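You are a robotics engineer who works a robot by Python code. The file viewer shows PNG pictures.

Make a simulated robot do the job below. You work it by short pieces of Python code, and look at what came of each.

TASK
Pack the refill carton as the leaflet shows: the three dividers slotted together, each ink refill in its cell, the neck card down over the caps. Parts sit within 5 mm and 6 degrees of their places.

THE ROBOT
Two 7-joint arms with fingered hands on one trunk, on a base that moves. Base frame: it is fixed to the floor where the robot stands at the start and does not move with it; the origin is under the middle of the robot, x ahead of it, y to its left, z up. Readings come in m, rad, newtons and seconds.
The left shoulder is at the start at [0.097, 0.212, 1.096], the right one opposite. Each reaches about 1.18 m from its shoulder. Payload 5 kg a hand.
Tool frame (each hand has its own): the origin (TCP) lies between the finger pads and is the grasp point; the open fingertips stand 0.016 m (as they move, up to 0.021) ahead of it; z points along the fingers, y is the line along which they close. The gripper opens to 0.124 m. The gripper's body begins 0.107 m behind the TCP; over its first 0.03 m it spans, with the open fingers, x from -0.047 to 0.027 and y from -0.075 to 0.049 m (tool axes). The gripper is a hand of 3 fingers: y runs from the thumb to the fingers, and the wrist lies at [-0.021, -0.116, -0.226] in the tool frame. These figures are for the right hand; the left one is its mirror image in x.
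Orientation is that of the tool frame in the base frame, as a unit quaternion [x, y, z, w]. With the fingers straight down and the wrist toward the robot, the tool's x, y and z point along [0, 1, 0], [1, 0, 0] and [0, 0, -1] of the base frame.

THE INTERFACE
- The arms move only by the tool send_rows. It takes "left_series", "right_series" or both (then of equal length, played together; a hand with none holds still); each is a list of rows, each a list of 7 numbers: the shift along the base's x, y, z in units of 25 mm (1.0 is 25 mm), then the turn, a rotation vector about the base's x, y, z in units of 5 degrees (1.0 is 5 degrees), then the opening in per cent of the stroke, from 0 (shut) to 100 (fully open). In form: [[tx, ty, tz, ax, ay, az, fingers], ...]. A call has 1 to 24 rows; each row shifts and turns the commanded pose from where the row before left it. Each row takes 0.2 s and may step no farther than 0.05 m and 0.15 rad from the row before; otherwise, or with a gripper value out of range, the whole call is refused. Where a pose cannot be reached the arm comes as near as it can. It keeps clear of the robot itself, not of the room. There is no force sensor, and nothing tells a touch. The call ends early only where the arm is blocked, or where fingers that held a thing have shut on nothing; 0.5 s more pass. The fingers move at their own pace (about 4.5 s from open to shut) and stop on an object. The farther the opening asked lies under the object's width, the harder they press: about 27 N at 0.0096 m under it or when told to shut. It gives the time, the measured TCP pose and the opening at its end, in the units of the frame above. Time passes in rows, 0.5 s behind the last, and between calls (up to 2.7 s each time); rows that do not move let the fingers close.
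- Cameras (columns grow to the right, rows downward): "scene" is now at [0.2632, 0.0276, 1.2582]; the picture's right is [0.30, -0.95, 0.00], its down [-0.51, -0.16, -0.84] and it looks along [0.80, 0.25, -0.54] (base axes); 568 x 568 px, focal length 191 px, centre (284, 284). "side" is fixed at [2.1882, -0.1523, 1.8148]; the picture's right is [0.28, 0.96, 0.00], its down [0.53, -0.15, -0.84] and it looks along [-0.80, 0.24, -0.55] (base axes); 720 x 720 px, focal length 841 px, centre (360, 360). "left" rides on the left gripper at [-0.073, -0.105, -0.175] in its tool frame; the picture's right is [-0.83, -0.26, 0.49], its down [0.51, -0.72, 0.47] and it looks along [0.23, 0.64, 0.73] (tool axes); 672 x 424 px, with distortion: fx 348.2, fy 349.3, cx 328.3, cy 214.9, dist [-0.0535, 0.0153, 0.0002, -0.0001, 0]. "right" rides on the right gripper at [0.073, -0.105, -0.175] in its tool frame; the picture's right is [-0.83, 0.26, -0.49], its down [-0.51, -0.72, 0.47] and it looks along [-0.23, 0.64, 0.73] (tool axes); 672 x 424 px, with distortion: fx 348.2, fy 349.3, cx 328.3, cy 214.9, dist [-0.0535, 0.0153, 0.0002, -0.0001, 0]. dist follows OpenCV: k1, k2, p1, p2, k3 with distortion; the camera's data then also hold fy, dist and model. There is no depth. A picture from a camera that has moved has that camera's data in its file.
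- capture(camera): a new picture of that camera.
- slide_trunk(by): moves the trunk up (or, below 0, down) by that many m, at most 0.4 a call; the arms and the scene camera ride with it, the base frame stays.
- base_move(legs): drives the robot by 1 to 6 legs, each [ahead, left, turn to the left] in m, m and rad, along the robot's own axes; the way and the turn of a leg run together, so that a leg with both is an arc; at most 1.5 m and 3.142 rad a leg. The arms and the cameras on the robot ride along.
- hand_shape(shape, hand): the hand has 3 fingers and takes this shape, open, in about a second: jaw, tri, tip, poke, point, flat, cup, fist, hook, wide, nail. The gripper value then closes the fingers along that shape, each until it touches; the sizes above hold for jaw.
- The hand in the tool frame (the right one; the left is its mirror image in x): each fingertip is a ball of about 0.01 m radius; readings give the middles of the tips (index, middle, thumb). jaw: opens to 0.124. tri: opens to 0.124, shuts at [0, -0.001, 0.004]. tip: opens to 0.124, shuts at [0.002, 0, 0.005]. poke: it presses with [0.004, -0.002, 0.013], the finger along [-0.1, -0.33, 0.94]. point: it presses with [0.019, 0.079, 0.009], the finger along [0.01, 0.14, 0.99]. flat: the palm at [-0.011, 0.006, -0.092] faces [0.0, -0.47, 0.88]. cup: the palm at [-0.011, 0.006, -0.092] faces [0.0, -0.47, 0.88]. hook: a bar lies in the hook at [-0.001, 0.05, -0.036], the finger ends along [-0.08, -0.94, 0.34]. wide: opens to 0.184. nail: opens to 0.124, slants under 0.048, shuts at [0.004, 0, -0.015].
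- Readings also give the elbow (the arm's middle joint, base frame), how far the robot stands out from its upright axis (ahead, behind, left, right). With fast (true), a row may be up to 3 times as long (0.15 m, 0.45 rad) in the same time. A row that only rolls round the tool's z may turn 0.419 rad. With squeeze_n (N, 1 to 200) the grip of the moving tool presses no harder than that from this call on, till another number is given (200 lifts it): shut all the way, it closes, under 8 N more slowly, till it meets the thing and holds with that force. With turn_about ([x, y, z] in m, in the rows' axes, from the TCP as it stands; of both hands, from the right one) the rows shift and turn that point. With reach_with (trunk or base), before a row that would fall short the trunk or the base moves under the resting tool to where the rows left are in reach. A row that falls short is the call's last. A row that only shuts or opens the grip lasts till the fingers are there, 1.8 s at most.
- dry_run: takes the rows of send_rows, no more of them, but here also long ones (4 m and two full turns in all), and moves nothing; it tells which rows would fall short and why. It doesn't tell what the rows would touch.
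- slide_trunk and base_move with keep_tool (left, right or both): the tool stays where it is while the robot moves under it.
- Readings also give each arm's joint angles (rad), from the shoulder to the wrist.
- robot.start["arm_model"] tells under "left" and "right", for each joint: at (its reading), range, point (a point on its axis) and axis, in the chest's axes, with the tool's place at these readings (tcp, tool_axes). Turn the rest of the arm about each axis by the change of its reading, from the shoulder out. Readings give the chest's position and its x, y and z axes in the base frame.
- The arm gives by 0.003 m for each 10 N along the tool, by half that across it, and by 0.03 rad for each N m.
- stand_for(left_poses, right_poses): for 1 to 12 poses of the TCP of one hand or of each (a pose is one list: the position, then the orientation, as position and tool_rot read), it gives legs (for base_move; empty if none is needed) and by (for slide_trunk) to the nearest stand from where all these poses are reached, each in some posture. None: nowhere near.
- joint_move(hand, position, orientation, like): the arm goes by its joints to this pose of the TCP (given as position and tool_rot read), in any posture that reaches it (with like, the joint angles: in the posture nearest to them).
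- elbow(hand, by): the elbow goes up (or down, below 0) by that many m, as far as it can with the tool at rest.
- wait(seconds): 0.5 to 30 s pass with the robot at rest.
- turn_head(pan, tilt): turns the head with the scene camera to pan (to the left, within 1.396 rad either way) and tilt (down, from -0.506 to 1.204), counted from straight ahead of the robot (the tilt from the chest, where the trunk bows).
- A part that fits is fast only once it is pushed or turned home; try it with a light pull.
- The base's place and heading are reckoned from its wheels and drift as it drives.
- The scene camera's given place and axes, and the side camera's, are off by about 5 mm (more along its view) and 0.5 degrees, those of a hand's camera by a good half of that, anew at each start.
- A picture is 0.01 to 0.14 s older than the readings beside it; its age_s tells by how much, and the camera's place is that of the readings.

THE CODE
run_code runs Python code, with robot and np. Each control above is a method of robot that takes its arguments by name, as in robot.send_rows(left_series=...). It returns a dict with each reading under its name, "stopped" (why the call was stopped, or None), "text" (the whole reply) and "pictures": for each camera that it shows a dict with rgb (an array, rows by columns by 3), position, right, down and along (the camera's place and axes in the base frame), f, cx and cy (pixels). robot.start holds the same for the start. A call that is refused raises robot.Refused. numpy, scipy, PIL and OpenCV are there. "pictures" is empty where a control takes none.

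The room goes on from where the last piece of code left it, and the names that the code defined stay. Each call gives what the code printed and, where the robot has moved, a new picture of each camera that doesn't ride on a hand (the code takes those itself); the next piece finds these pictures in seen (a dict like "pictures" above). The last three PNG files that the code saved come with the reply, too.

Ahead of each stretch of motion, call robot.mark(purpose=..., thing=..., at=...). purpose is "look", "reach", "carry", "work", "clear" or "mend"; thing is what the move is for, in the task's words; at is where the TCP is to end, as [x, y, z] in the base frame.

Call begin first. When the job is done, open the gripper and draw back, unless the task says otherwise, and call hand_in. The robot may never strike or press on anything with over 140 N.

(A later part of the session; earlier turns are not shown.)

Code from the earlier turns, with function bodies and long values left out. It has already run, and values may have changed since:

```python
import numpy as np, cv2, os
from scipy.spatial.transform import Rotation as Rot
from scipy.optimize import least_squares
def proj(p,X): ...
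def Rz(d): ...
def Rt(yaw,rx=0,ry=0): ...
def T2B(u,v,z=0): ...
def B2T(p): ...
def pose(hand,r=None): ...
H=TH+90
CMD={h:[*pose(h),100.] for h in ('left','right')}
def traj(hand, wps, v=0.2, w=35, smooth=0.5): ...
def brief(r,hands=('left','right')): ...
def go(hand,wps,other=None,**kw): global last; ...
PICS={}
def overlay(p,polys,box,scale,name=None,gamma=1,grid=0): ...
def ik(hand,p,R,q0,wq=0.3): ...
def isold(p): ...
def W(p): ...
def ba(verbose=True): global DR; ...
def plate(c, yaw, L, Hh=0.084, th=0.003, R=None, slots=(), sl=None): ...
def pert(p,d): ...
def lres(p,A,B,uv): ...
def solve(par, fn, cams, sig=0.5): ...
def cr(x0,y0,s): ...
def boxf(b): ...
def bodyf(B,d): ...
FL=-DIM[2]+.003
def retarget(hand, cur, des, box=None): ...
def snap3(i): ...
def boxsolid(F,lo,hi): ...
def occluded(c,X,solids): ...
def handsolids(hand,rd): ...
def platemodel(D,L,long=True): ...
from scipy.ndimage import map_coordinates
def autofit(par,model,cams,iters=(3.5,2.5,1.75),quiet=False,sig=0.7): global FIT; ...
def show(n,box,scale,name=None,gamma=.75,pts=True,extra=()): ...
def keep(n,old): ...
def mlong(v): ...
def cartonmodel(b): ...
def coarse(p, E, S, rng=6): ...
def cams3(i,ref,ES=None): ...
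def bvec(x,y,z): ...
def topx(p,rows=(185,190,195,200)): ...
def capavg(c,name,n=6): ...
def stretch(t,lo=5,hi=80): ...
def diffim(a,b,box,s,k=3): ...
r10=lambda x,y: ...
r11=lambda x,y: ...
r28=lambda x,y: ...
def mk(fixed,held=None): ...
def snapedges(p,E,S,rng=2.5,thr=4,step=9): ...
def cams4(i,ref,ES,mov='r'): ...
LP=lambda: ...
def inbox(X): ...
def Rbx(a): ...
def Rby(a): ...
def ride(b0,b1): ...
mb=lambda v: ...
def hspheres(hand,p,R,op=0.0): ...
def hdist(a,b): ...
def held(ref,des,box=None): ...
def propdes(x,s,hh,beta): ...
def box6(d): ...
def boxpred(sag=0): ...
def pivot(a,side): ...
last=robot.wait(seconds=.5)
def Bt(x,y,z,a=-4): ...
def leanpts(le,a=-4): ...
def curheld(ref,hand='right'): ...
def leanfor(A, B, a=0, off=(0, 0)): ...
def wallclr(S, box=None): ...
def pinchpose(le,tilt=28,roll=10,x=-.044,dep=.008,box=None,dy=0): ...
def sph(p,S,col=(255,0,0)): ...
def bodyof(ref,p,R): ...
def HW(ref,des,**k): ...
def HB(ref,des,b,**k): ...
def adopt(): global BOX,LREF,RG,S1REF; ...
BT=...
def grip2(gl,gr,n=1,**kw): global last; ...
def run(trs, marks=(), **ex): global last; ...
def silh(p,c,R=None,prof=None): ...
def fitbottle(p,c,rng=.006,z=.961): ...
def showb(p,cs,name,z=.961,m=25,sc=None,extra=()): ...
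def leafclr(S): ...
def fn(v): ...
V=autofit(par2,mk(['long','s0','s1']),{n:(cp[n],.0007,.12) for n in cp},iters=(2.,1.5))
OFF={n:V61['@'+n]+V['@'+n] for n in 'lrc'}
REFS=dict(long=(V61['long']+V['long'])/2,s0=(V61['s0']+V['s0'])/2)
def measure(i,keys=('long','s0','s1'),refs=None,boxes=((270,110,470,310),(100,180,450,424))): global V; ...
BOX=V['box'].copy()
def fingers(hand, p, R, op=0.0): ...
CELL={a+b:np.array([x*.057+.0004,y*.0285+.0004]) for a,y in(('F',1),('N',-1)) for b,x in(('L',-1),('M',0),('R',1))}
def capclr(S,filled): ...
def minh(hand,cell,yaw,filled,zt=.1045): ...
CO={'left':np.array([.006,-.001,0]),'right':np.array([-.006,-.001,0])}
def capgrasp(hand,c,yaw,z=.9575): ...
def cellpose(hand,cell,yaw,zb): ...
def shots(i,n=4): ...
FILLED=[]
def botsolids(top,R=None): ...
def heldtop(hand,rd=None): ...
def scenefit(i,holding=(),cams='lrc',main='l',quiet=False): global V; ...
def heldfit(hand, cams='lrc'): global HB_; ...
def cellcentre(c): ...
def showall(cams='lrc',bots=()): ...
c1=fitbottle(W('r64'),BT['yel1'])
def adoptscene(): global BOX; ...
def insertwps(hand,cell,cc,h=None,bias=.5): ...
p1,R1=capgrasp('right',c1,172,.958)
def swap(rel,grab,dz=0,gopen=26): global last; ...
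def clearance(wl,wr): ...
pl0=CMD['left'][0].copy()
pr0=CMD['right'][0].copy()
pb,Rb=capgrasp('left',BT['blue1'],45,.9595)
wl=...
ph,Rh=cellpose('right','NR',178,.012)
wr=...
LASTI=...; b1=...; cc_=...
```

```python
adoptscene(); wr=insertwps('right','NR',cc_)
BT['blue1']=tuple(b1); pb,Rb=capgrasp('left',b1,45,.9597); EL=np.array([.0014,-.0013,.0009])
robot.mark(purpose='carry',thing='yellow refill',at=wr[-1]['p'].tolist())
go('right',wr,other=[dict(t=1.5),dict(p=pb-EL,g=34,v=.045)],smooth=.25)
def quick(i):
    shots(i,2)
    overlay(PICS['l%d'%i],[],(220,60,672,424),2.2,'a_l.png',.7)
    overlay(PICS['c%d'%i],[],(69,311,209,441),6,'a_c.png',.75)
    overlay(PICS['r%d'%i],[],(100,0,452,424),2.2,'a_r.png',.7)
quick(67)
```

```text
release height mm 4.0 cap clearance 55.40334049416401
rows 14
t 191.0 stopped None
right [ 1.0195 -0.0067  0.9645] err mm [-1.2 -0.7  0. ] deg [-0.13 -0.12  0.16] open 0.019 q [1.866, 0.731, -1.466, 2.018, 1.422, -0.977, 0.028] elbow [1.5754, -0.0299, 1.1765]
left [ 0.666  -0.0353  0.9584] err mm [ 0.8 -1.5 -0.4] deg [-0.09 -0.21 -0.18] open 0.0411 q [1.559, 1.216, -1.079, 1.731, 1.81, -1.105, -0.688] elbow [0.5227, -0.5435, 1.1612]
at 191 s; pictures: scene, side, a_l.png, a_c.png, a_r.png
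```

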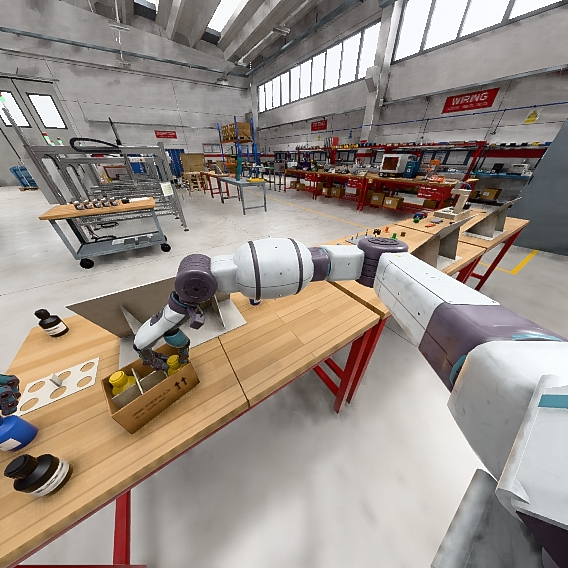

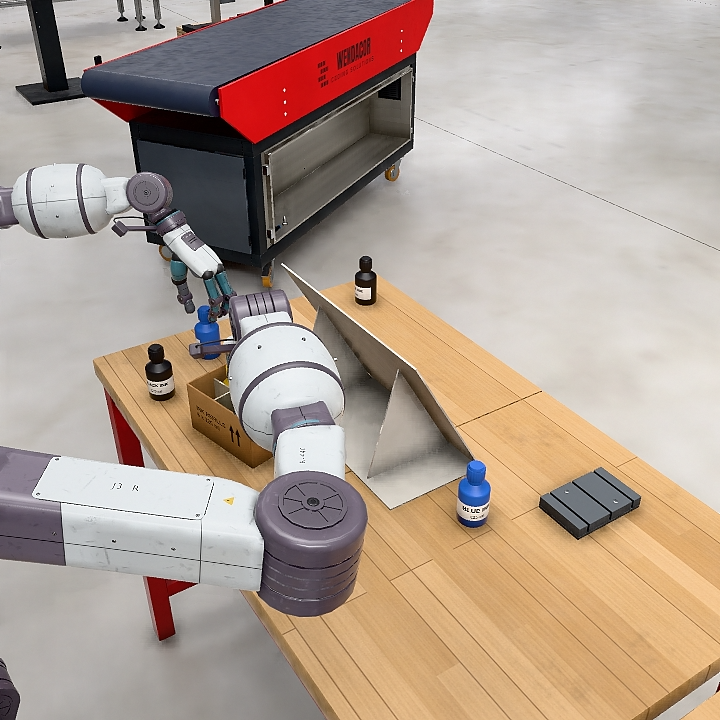

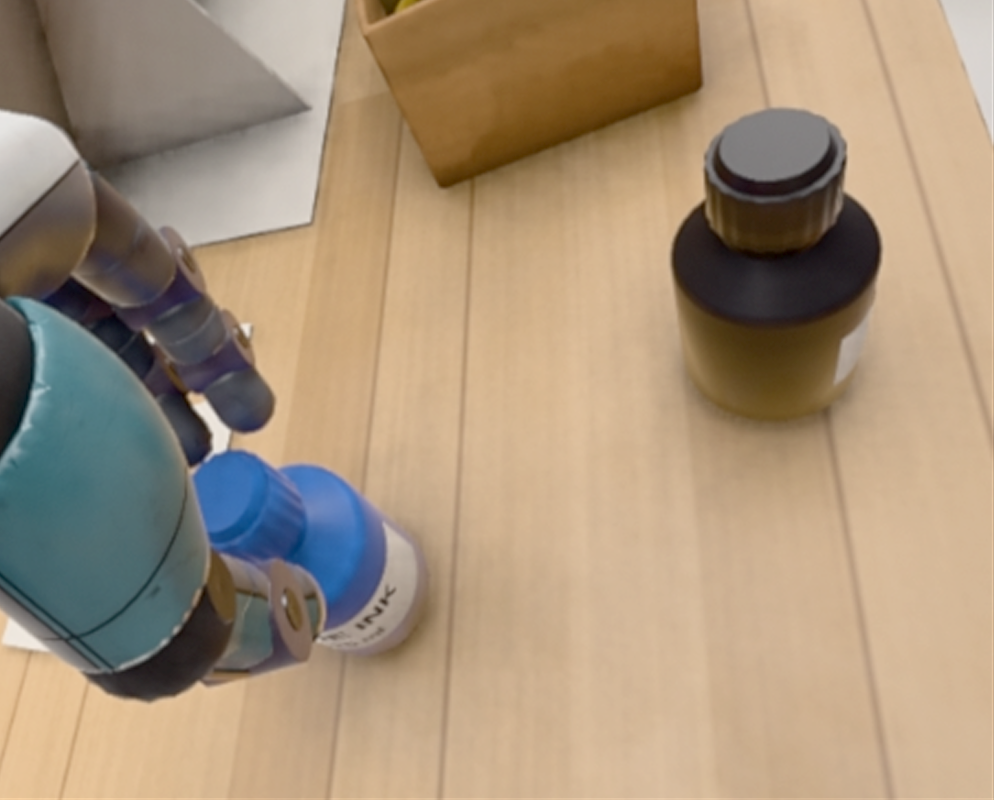

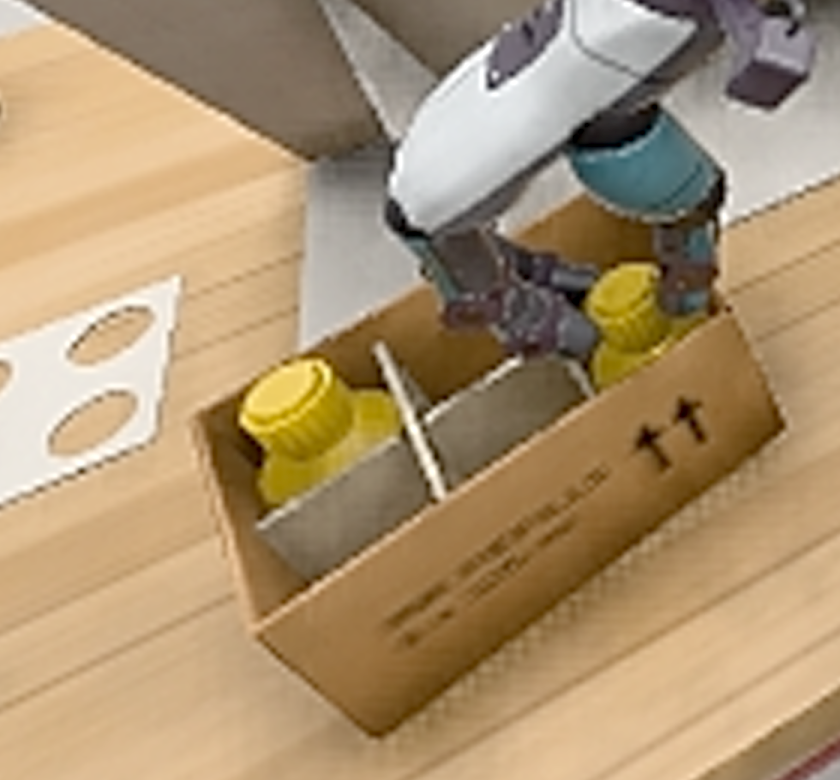

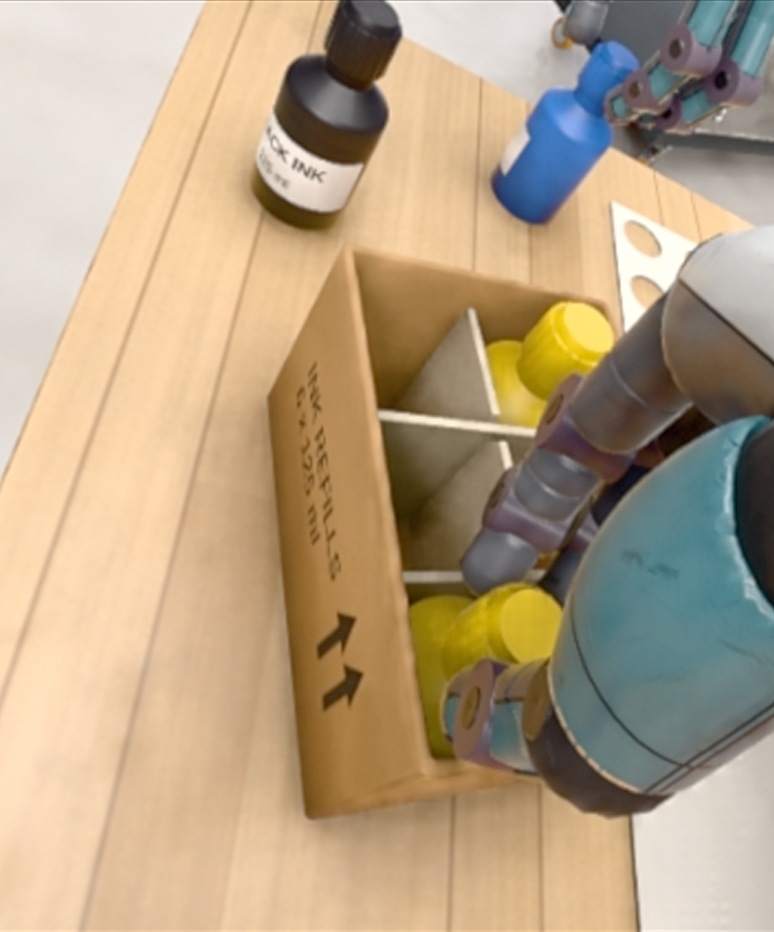

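```python
pl0=CMD['left'][0].copy(); pr0=CMD['right'][0].copy(); pb,Rb=capgrasp('right',BT['blue2'],130,.9595)
wr=[dict(p=pr0+[0,0,.028],v=.07),dict(p=pr0+bvec(.05,-.005,.052),v=.16),dict(p=T2B(.76,.19,1.03),R=Rt(142),v=.24),dict(p=pb+Rz(H)@[-.02,-.005,.06],R=Rb,g=44,v=.22),dict(p=pb+[0,0,.035],v=.1)]
ph,Rh=cellpose('left','FM',48,.013); ph=ph-EL*[1,1,0]
wl=[dict(p=pl0+[0,0,.02],v=.06),dict(p=np.r_[(pl0*.65+ph*.35)[:2],ph[2]+.018],v=.15),dict(p=ph+[0,0,.016],R=Rh,v=.15),dict(p=ph,t=.3)]
if clearance(wl,wr):
    robot.mark(purpose='clear',thing='yellow refill',at=(pr0+[0,0,.028]).tolist())
    if swap('right','left'):
        FILLED.append('NR')
        robot.mark(purpose='carry',thing='blue refill',at=cellpose('left','FM',48,FL+.002)[0].tolist())
        go('right',wr,other=wl)
        shots(68); LASTI=68; scenefit(68,['left'],cams='lc',main='l'); heldfit('left','lc'); cc_=cellcentre('FM'); showall('lc',bots=[(HB_['t'],HB_['R'])])
        b2=fitbottle(W('r68'),BT['blue2'],z=.9625); showb(W('r68'),[b2],'a_r.png',z=.9625,m=70)
```

```text
rows l,r 17 17
hands 0.244 leaflet 0.01
at 191 s; pictures: none, as the robot has not moved
```

```python
for y in(100,106,115,130,150,170):
    pb,Rb=capgrasp('right',BT['blue2'],y,.9595); S=hspheres('right',pb,Rb,.052); U=np.array([B2T(s[:3]) for s in S]); d=np.linalg.norm(U-np.clip(U,[.31,.267,.85],[.73,.55,1.115]),axis=1)-S[:,3]
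    print(y,d.min().round(3),U[d.argmin()].round(3),ik('right',pb,Rb,last['right_joint angles']))
print([leafclr(hspheres('right',a[0],a[1],a[2]*.00124)) for a in traj('right',wr)],[leafclr(hspheres('left',a[0],a[1],.025)) for a in traj('left',wl)])
p=W('c64'); overlay(p,[np.array([T2B(.73,.267,.853),T2B(.73,.55,.853),T2B(.73,.55,1.115),T2B(.73,.267,1.115),T2B(.73,.267,.853)])],(180,230,300,350),7,'a_c.png')
p=W('s64'); overlay(p,[np.array([T2B(.73,.267,.853),T2B(.73,.55,.853),T2B(.73,.55,1.115),T2B(.73,.267,1.115),T2B(.73,.267,.853)])],(340,300,560,540),4,'a_s.png')
```

```text
100 0.003 [0.719 0.26  1.145] (array([ 1.89,  0.95, -1.47,  1.66,  0.97, -1.13,  0.94]), np.float64(0.0), array([ 1.08, -0.11,  1.2 ]), array([0.82, 0.25, 1.19]))
106 0.006 [0.73  0.251 1.145] (array([ 1.89,  0.97, -1.47,  1.65,  1.03, -1.07,  0.81]), np.float64(0.0), array([ 1.08, -0.11,  1.2 ]), array([0.83, 0.25, 1.19]))
115 0.017 [0.749 0.239 1.145] (array([ 1.89,  0.98, -1.47,  1.63,  1.13, -0.99,  0.6 ]), np.float64(0.0), array([ 1.09, -0.12,  1.2 ]), array([0.85, 0.25, 1.19]))
130 0.039 [0.783 0.4   0.995] (array([ 1.89,  0.99, -1.47,  1.57,  1.36, -0.91,  0.21]), np.float64(0.0), array([ 1.09, -0.12,  1.2 ]), array([0.88, 0.27, 1.19]))
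150 0.029 [0.773 0.388 0.995] (array([ 1.9 ,  0.96, -1.47,  1.45,  1.7 , -0.93, -0.35]), np.float64(0.0), array([ 1.08, -0.11,  1.2 ]), array([0.91, 0.29, 1.18]))
170 0.023 [0.767 0.401 0.981] (array([ 1.91,  0.91, -1.47,  1.3 ,  1.96, -1.08, -0.84]), np.float64(0.0), array([ 1.06, -0.09,  1.2 ]), array([0.92, 0.33, 1.18]))
[np.float64(0.082), np.float64(0.082), np.float64(0.081), np.float64(0.079), np.float64(0.074), np.float64(0.066), np.float64(0.056), np.float64(0.045), np.float64(0.035), np.float64(0.018), np.float64(0.013), np.float64(0.015), np.float64(0.028), np.float64(0.037), np.float64(0.04), np.float64(0.039), np.float64(0.038)] [np.float64(0.138), np.float64(0.137), np.float64(0.131), np.float64(0.117), np.float64(0.098), np.float64(0.079), np.float64(0.06), np.float64(0.04), np.float64(0.022), np.float64(0.018), np.float64(0.021), np.float64(0.024), np.float64(0.027), np.float64(0.029), np.float64(0.03), np.float64(0.03), np.float64(0.03)]
at 191 s; pictures: a_c.png, a_s.png
```

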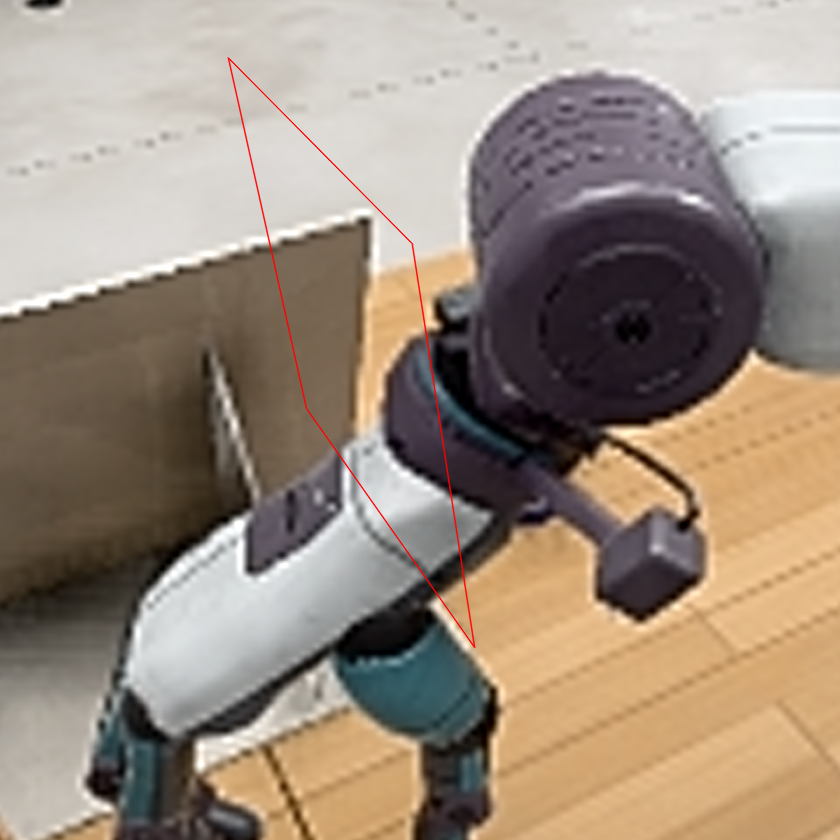

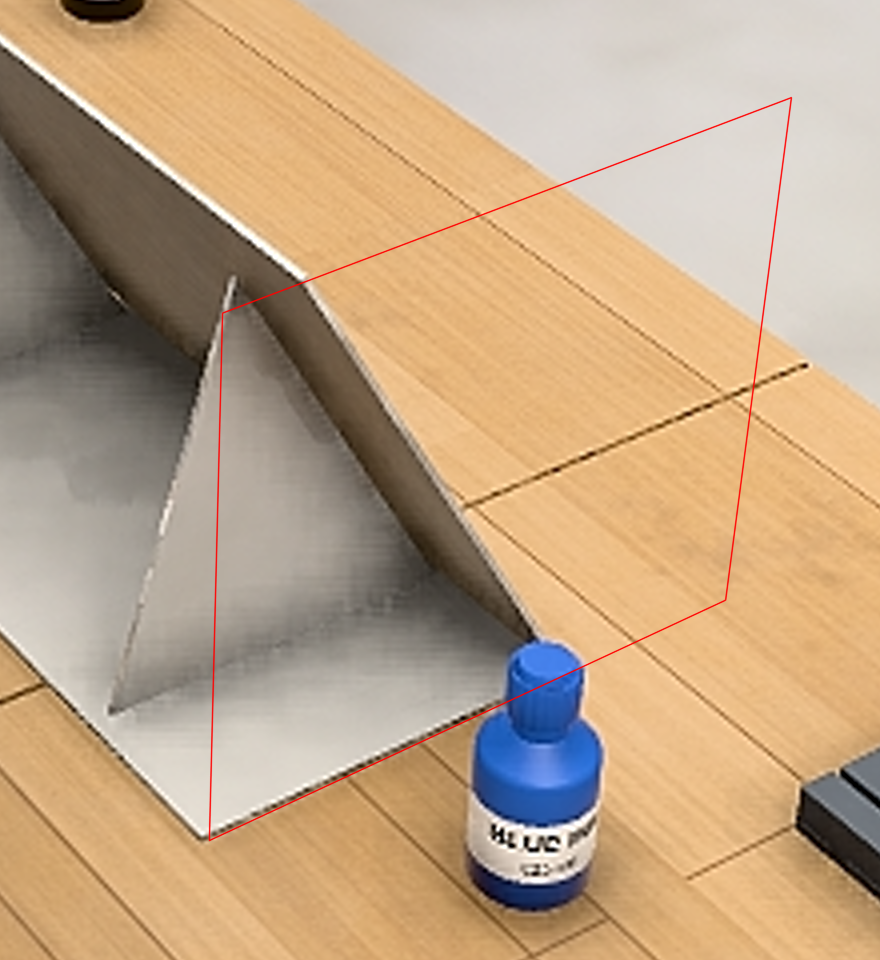

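```python
def leafclr(S):
    U=np.array([B2T(s[:3]) for s in S]); return (np.linalg.norm(U-np.clip(U,[.31,.297,.85],[.73,.46,1.115]),axis=1)-S[:,3]).min().round(3)
pb,Rb=capgrasp('right',BT['blue2'],130,.9595); wr[2]['p']=T2B(.785,.19,1.03)
if clearance(wl,wr):
    robot.mark(purpose='clear',thing='yellow refill',at=(pr0+[0,0,.028]).tolist())
    if swap('right','left'):
        FILLED.append('NR')
        robot.mark(purpose='carry',thing='blue refill',at=cellpose('left','FM',48,FL+.002)[0].tolist())
        go('right',wr,other=wl)
        shots(68); LASTI=68; scenefit(68,['left'],cams='lc',main='l'); heldfit('left','lc'); cc_=cellcentre('FM'); showall('lc',bots=[(HB_['t'],HB_['R'])])
        b2=fitbottle(W('r68'),BT['blue2'],z=.9625); showb(W('r68'),[b2],'a_r.png',z=.9625,m=70)
```

```text
rows l,r 17 17
hands 0.245 leaflet 0.031
t 192.8 stopped None
left [ 0.6658 -0.0354  0.9588] err mm [ 0.6 -1.6  0. ] deg [ 0.11 -0.04  0.08] open 0.0199 q [1.559, 1.216, -1.079, 1.731, 1.812, -1.105, -0.688] elbow [0.5227, -0.5435, 1.1612]
right [ 1.019  -0.0069  0.9649] err mm [-1.7 -0.9  0.4] deg [ 0.03 -0.29  0.16] open 0.0318 q [1.866, 0.73, -1.466, 2.016, 1.422, -0.977, 0.028] elbow [1.573, -0.0285, 1.1778]
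[[-0.0088, 0.0167, 0.0047], [0.0161, 0.0218, 0.0049], [0.0002, -0.0212, 0.003]] [[0.0089, 0.0259, 0.0047], [-0.0161, 0.0266, 0.005], [0.0, -0.0269, 0.003]]
rows 17
t 196.7 stopped None
right [1.2792 0.2985 0.9943] err mm [-1.1 -2.4 -0.2] deg [-0.22 -0.08  0.24] open 0.0525 q [1.906, 0.991, -1.412, 1.585, 1.374, -0.981, 0.206] elbow [1.6816, -0.0863, 1.205]
left [0.9476 0.0168 1.0692] err mm [ 0.1 -0.6 -0. ] deg [ 0.21 -0.08 -0.31] open 0.0215 q [1.799, 0.867, -1.141, 2.004, 1.478, -1.206, 0.073] elbow [0.5725, -0.3734, 1.173]
coarse left (np.float64(-1.0), np.float64(2.0))
coarse scene (np.float64(0.0), np.float64(0.0))
n {'l': 117, 'c': 55} med 0.17
box [957.6  -5.6 951.8] [29.57] +- [1.1 1.  0.5] [0.18]
long [  0.8   0.3 -95.2] [0.39 0.09 0.62] +- [0.8 0.5 0.5] [0.35 0.29 0.21]
s0 [ 29.    0.7 -95.5] [-0.18  0.04 89.97] +- [0.5 1.  0.5] [0.31 0.3  0.43]
s1 [-27.7  -0.1 -95.5] [-0.07 -0.04 89.29] +- [0.5 0.9 0.5] [0.34 0.3  0.23]
@l [ 0.2 -0.4 -0. ] [ 0.11  0.09 -0.03]
@c [-0.5  0.8 -0.3] [0.06 0.02 0.01]
held n {'l': 57, 'c': 69} top [  2.4  28.2 122.3] bottom [ 4.2 26.9 13.3] dtop [1.1 0.8 1. ]
cell FM width mm 53.1 54.3 centre 0.7 28.4
shift mm [ 2.8 -1.6] score 5.51 n 64
at 197 s; pictures: scene, side, a_l.png, a_c.png, a_r.png
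```

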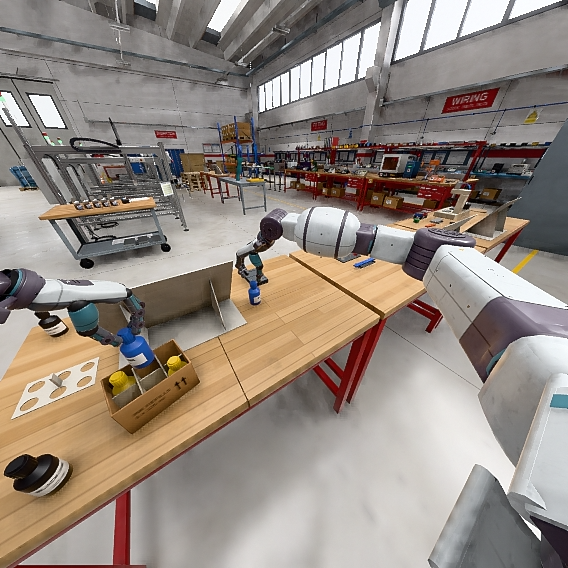

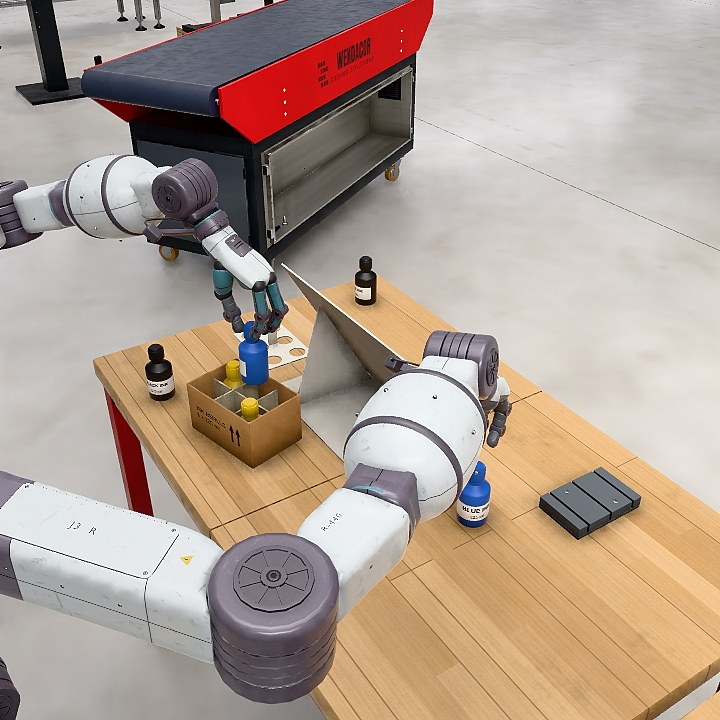

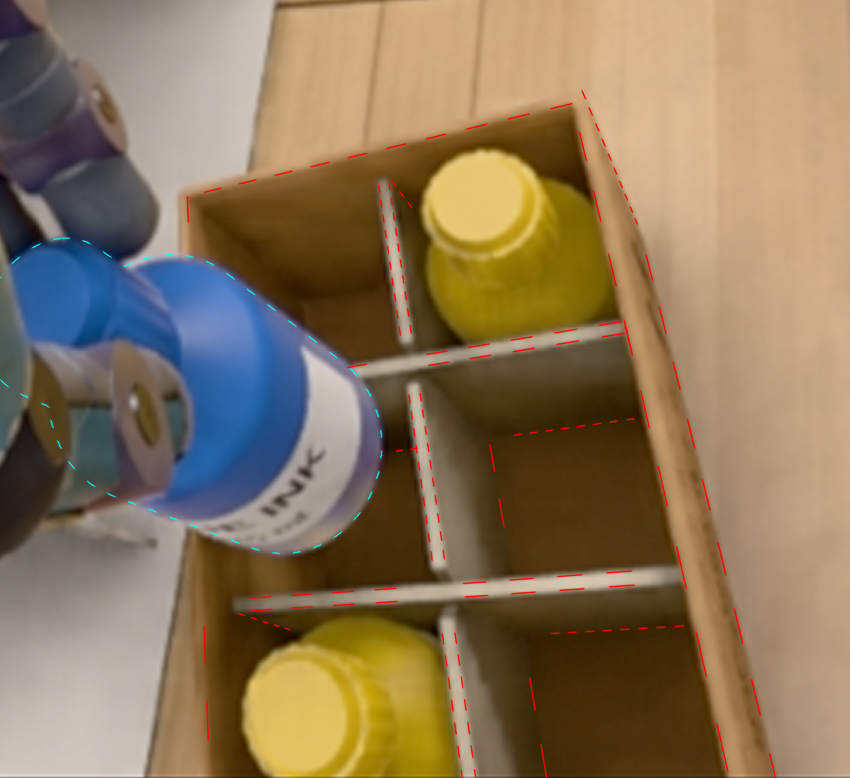

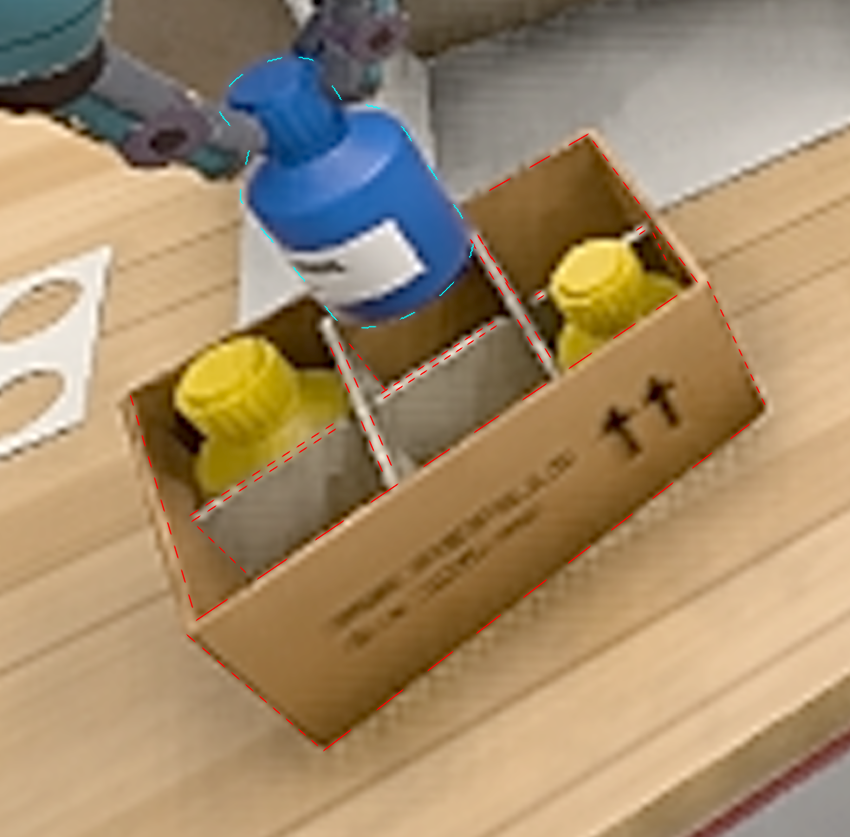

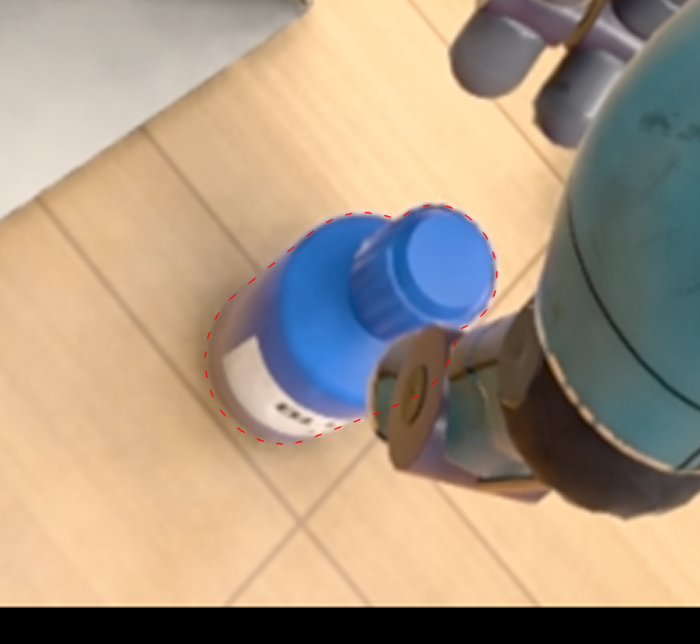

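```python
adoptscene(); HB_['bot']=HB_['bot']+[-.0003,-.0004,.0005]; wl=insertwps('left','FM',cc_)
BT['blue2']=tuple(b2); pb,Rb=capgrasp('right',b2,130,.9597); ER=np.array([-.0011,-.0013,0])
robot.mark(purpose='carry',thing='blue refill',at=wl[-1]['p'].tolist())
go('left',wl,other=[dict(t=1.5),dict(p=pb-ER,g=34,v=.045)],smooth=.25)
quick(69)
```

```text
release height mm 0.5 cap clearance 4.072912940973439
rows 14
t 200.1 stopped None
left [0.9465 0.0145 0.9608] err mm [ 1.  -2.4  0.4] deg [-0.04 -0.35  0.11] open 0.0216 q [1.653, 0.887, -1.206, 2.012, 1.335, -1.08, 0.045] elbow [0.5721, -0.394, 1.1269]
right [1.2831 0.3005 0.9589] err mm [-1.1 -0.1 -0.8] deg [-0.15  0.07  0.24] open 0.0434 q [1.855, 0.991, -1.415, 1.571, 1.353, -0.934, 0.195] elbow [1.6863, -0.0876, 1.1938]
at 200 s; pictures: scene, side, a_l.png, a_c.png, a_r.png
```

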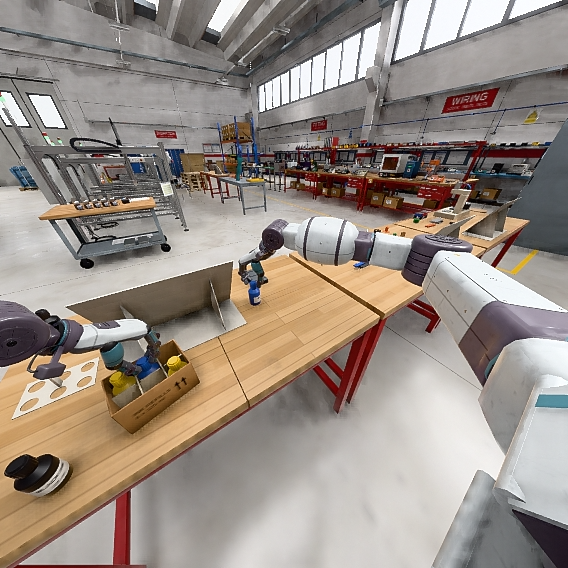

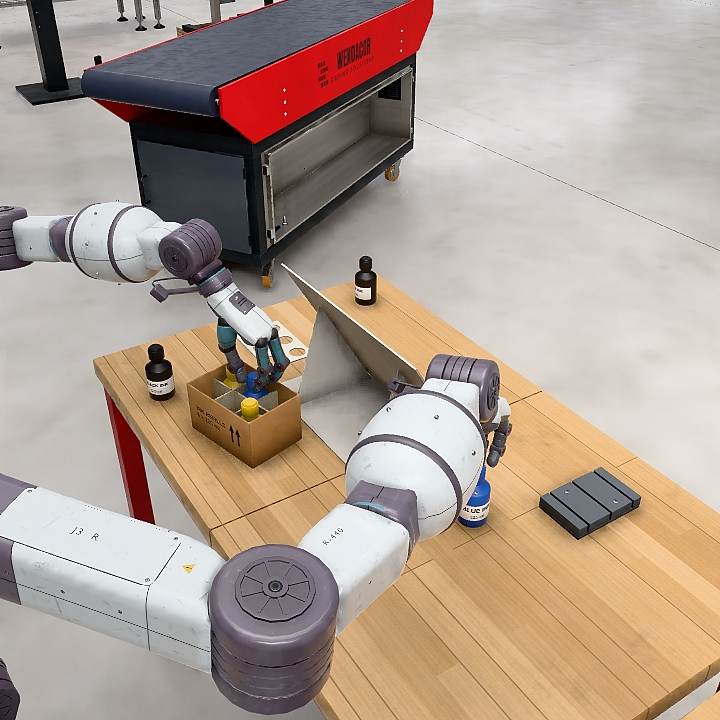

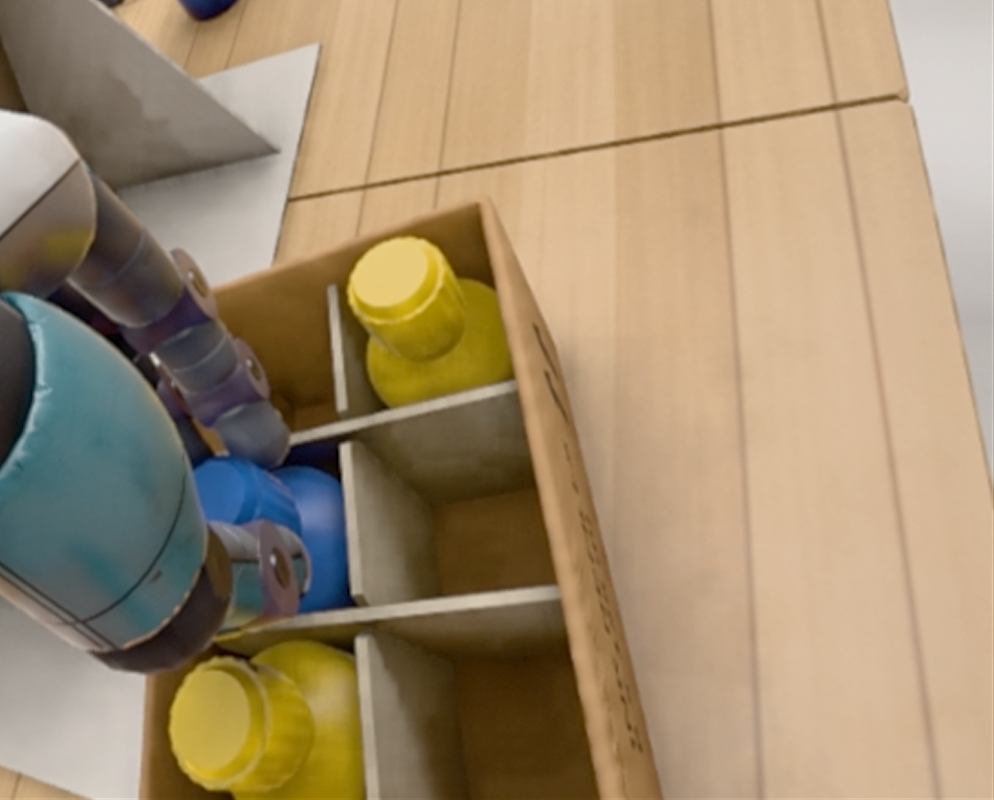

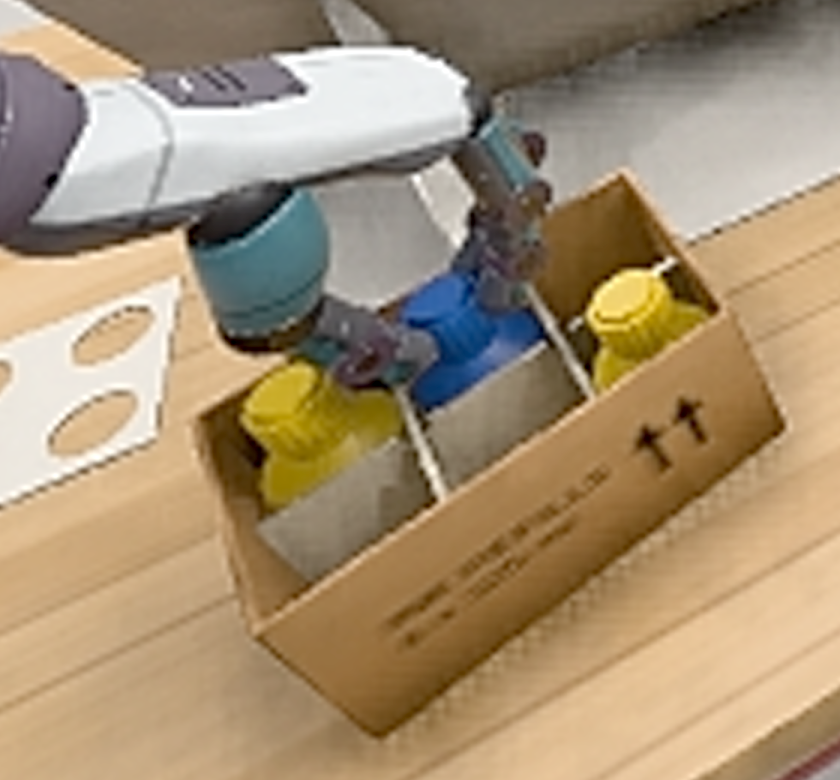

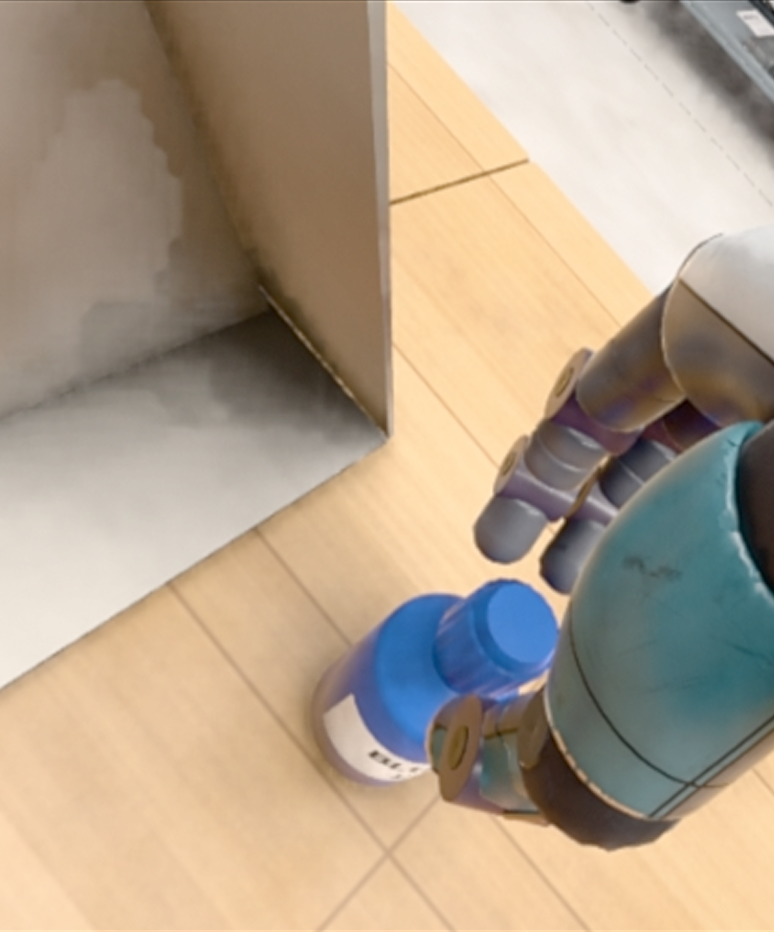

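```python
pl0=CMD['left'][0].copy(); pr0=CMD['right'][0].copy(); pb,Rb=capgrasp('left',BT['black1'],52,.9595)
wl=[dict(p=pl0+[0,0,.036],v=.07),dict(p=pl0+bvec(-.04,-.01,.062),v=.12),dict(p=pb+[0,0,.058],R=Rb,g=44,v=.14),dict(p=pb+[0,0,.035],v=.08)]
ph,Rh=cellpose('right','NM',184,.013); ph=ph-ER+bvec(.001,.0005,0)
wr=[dict(p=pr0+[0,0,.02],v=.06),dict(p=pr0+Rz(H)@[-.06,-.003,.08],v=.18),dict(p=T2B(.785,.19,1.085),R=Rt(142),v=.22),dict(p=ph+bvec(.012,0,.022),R=Rh,v=.22),dict(p=ph+[0,0,.018],t=.15),dict(p=ph,t=.3)]
if clearance(wl,wr):
    robot.mark(purpose='clear',thing='blue refill',at=(pl0+[0,0,.036]).tolist())
    if swap('left','right',gopen=25):
        FILLED.append('FM')
        robot.mark(purpose='carry',thing='blue refill',at=cellpose('right','NM',184,FL+.002)[0].tolist())
        go('right',wr,other=wl)
        shots(70); LASTI=70; scenefit(70,['right'],main='r'); heldfit('right'); cc_=cellcentre('NM'); showall('rc',bots=[(HB_['t'],HB_['R'])])
        k1=fitbottle(W('l70'),BT['black1'],z=.9625); showb(W('l70'),[k1],'a_l.png',z=.9625,m=70)
```

```text
rows l,r 16 20
hands 0.115 leaflet 0.035
t 201.8 stopped None
left [0.9463 0.0147 0.961 ] err mm [ 0.8 -2.2  0.6] deg [-0.04 -0.35  0.11] open 0.0322 q [1.655, 0.887, -1.206, 2.012, 1.335, -1.082, 0.045] elbow [0.5721, -0.394, 1.1269]
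right [1.2849 0.301  0.9601] err mm [0.7 0.4 0.4] deg [-0.15  0.07  0.24] open 0.0241 q [1.855, 0.991, -1.415, 1.571, 1.353, -0.934, 0.195] elbow [1.6863, -0.0876, 1.1938]
[[-0.0089, 0.024, 0.004], [0.0155, 0.0243, 0.0035], [-0.0007, -0.0265, 0.0026]] [[0.0091, 0.0199, 0.0036], [-0.0163, 0.0198, 0.0055], [0.0, -0.0216, 0.0028]]
rows 20
t 206.3 stopped None
right [ 0.9734 -0.0344  1.0683] err mm [ 0.4 -0.7 -1. ] deg [-0.17  0.16 -0.03] open 0.0229 q [1.981, 0.623, -1.374, 1.983, 1.588, -1.089, 0.002] elbow [1.5278, -0.0091, 1.2188]
left [ 0.7899 -0.1451  0.9954] err mm [-0.7 -1.3  0.9] deg [ 0.03 -0.25 -0.07] open 0.0539 q [1.588, 1.415, -1.126, 2.229, 1.627, -0.969, -0.185] elbow [0.5184, -0.6304, 1.2059]
coarse left (np.float64(-1.0), np.float64(2.5))
coarse right (np.float64(0.0), np.float64(0.5))
coarse scene (np.float64(0.5), np.float64(0.5))
n {'l': 81, 'r': 81, 'c': 47} med 0.18
box [957.6  -6.  952. ] [29.48] +- [0.9 0.9 0.4] [0.14]
long [  0.8   0.3 -95.2] [0.36 0.1  0.69] +- [0.6 0.5 0.5] [0.31 0.29 0.26]
s0 [ 29.    0.7 -95.6] [-0.06  0.03 90.25] +- [0.5 1.  0.4] [0.35 0.29 0.26]
s1 [-27.5  -0.1 -95.4] [-0.05 -0.04 89.38] +- [0.6 1.  0.3] [0.36 0.28 0.58]
@l [-0.1  0.2 -0.1] [-0.01  0.01 -0.07]
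@r [ 0.1 -0.1 -0.4] [ 0.05 -0.02  0.09]
@c [-0.   0.1 -0.7] [-0.01 -0.02 -0.01]
held n {'l': 57, 'r': 60, 'c': 73} top [  3.5 -30.9 120.8] bottom [  2.5 -31.6  11.8] dtop [ 2.2 -2.5  1.2]
cell NM width mm 53.9 53.8 centre 0.6 -28.6
shift mm [-1.1 -1.3] score 5.54 n 66
at 206 s; pictures: scene, side, a_r.png, a_c.png, a_l.png
```

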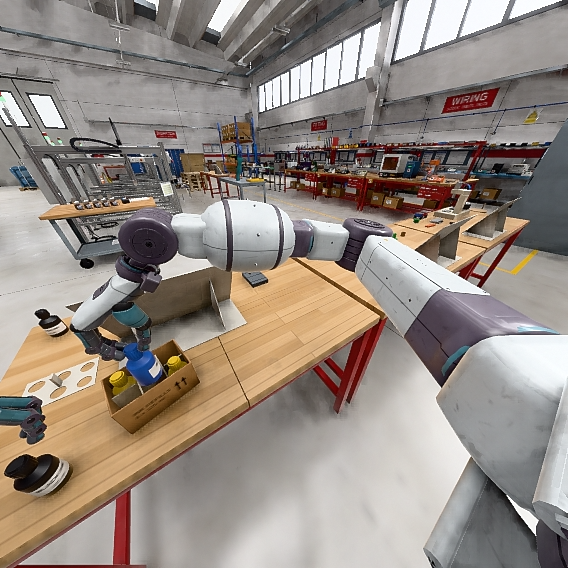

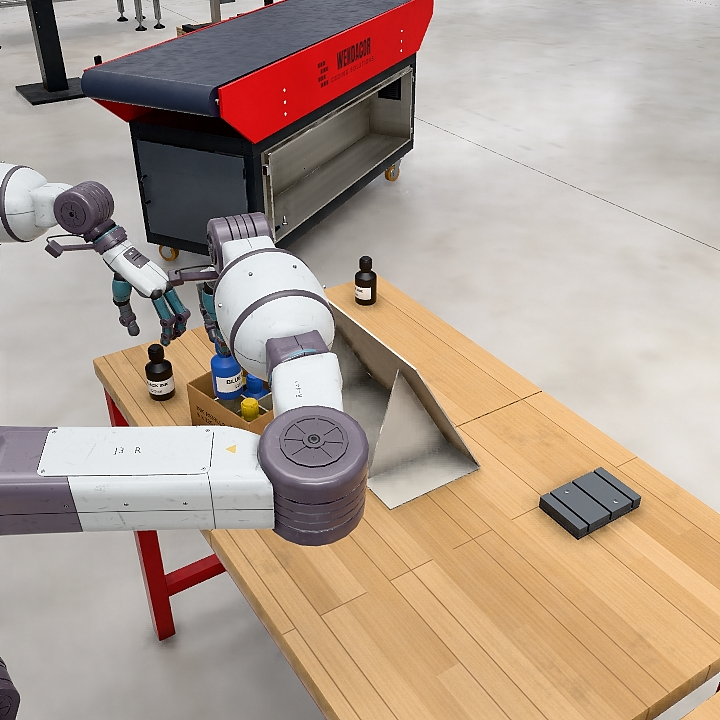

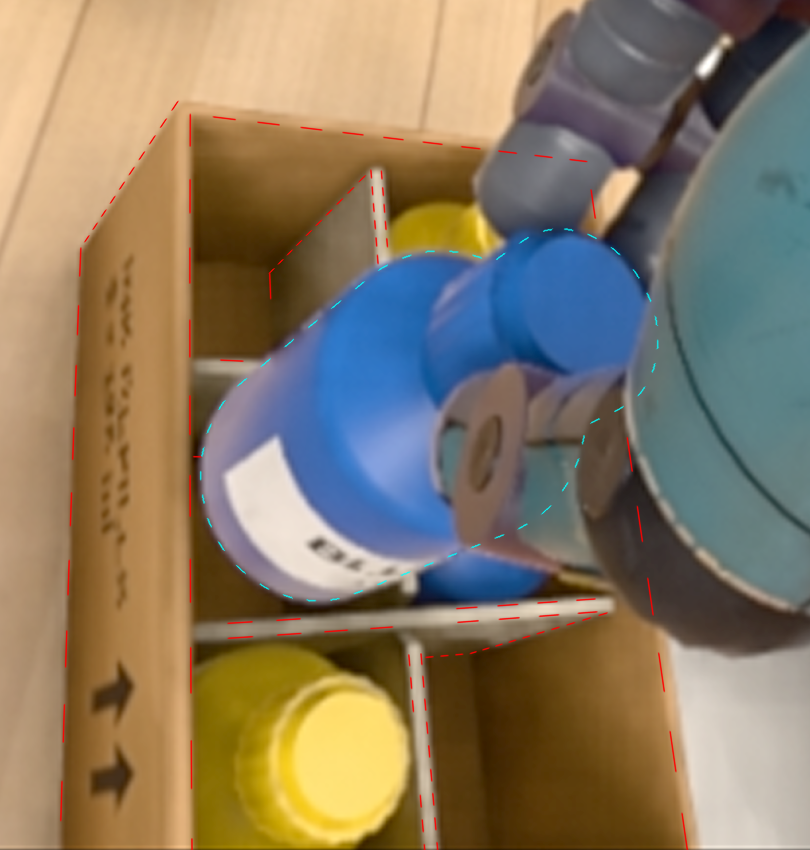

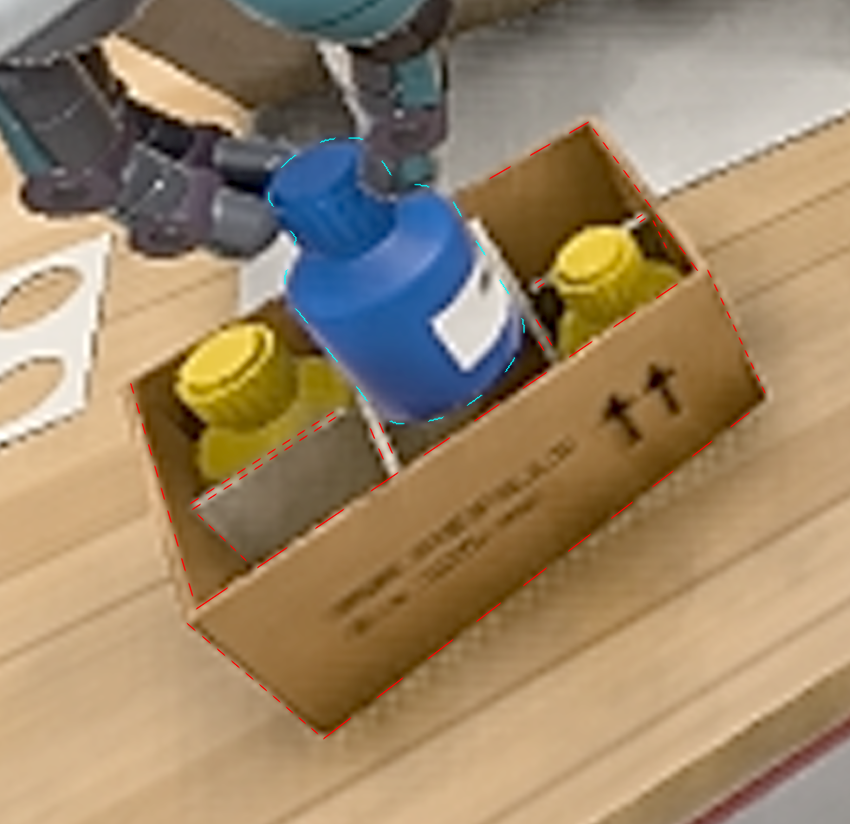

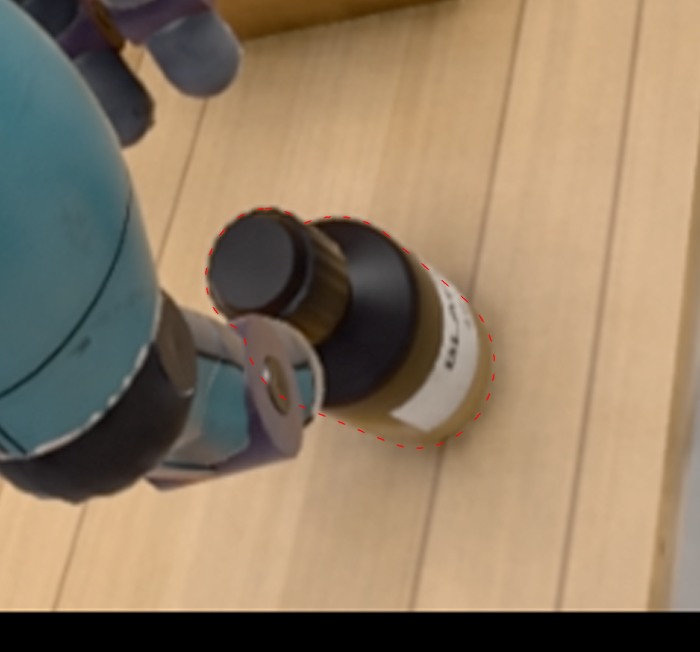

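```python
adoptscene(); wr=insertwps('right','NM',cc_)
for w_ in wr: w_['p']=w_['p']-ER*.4
BT['black1']=tuple(k1); pb,Rb=capgrasp('left',k1,52,.9602); EL=np.array([.0007,-.0014,.0005])
robot.mark(purpose='carry',thing='blue refill',at=wr[-1]['p'].tolist())
go('right',wr,other=[dict(t=1.5),dict(p=pb-EL,g=34,v=.045)],smooth=.25)
quick(71)
```

```text
release height mm 0.5 cap clearance 7.51972396128139
rows 14
t 209.6 stopped None
right [ 0.9691 -0.0332  0.9643] err mm [-1.  -0.5  2.4] deg [0.13 0.01 0.08] open 0.0229 q [1.866, 0.621, -1.47, 1.976, 1.438, -0.979, -0.014] elbow [1.5241, -0.0143, 1.1698]
left [ 0.7889 -0.1444  0.9607] err mm [ 0.1 -0.7  1. ] deg [ 0.03 -0.25 -0.07] open 0.0424 q [1.536, 1.412, -1.152, 2.218, 1.58, -0.911, -0.201] elbow [0.5152, -0.6271, 1.1954]
at 210 s; pictures: scene, side, a_l.png, a_c.png, a_r.png
```

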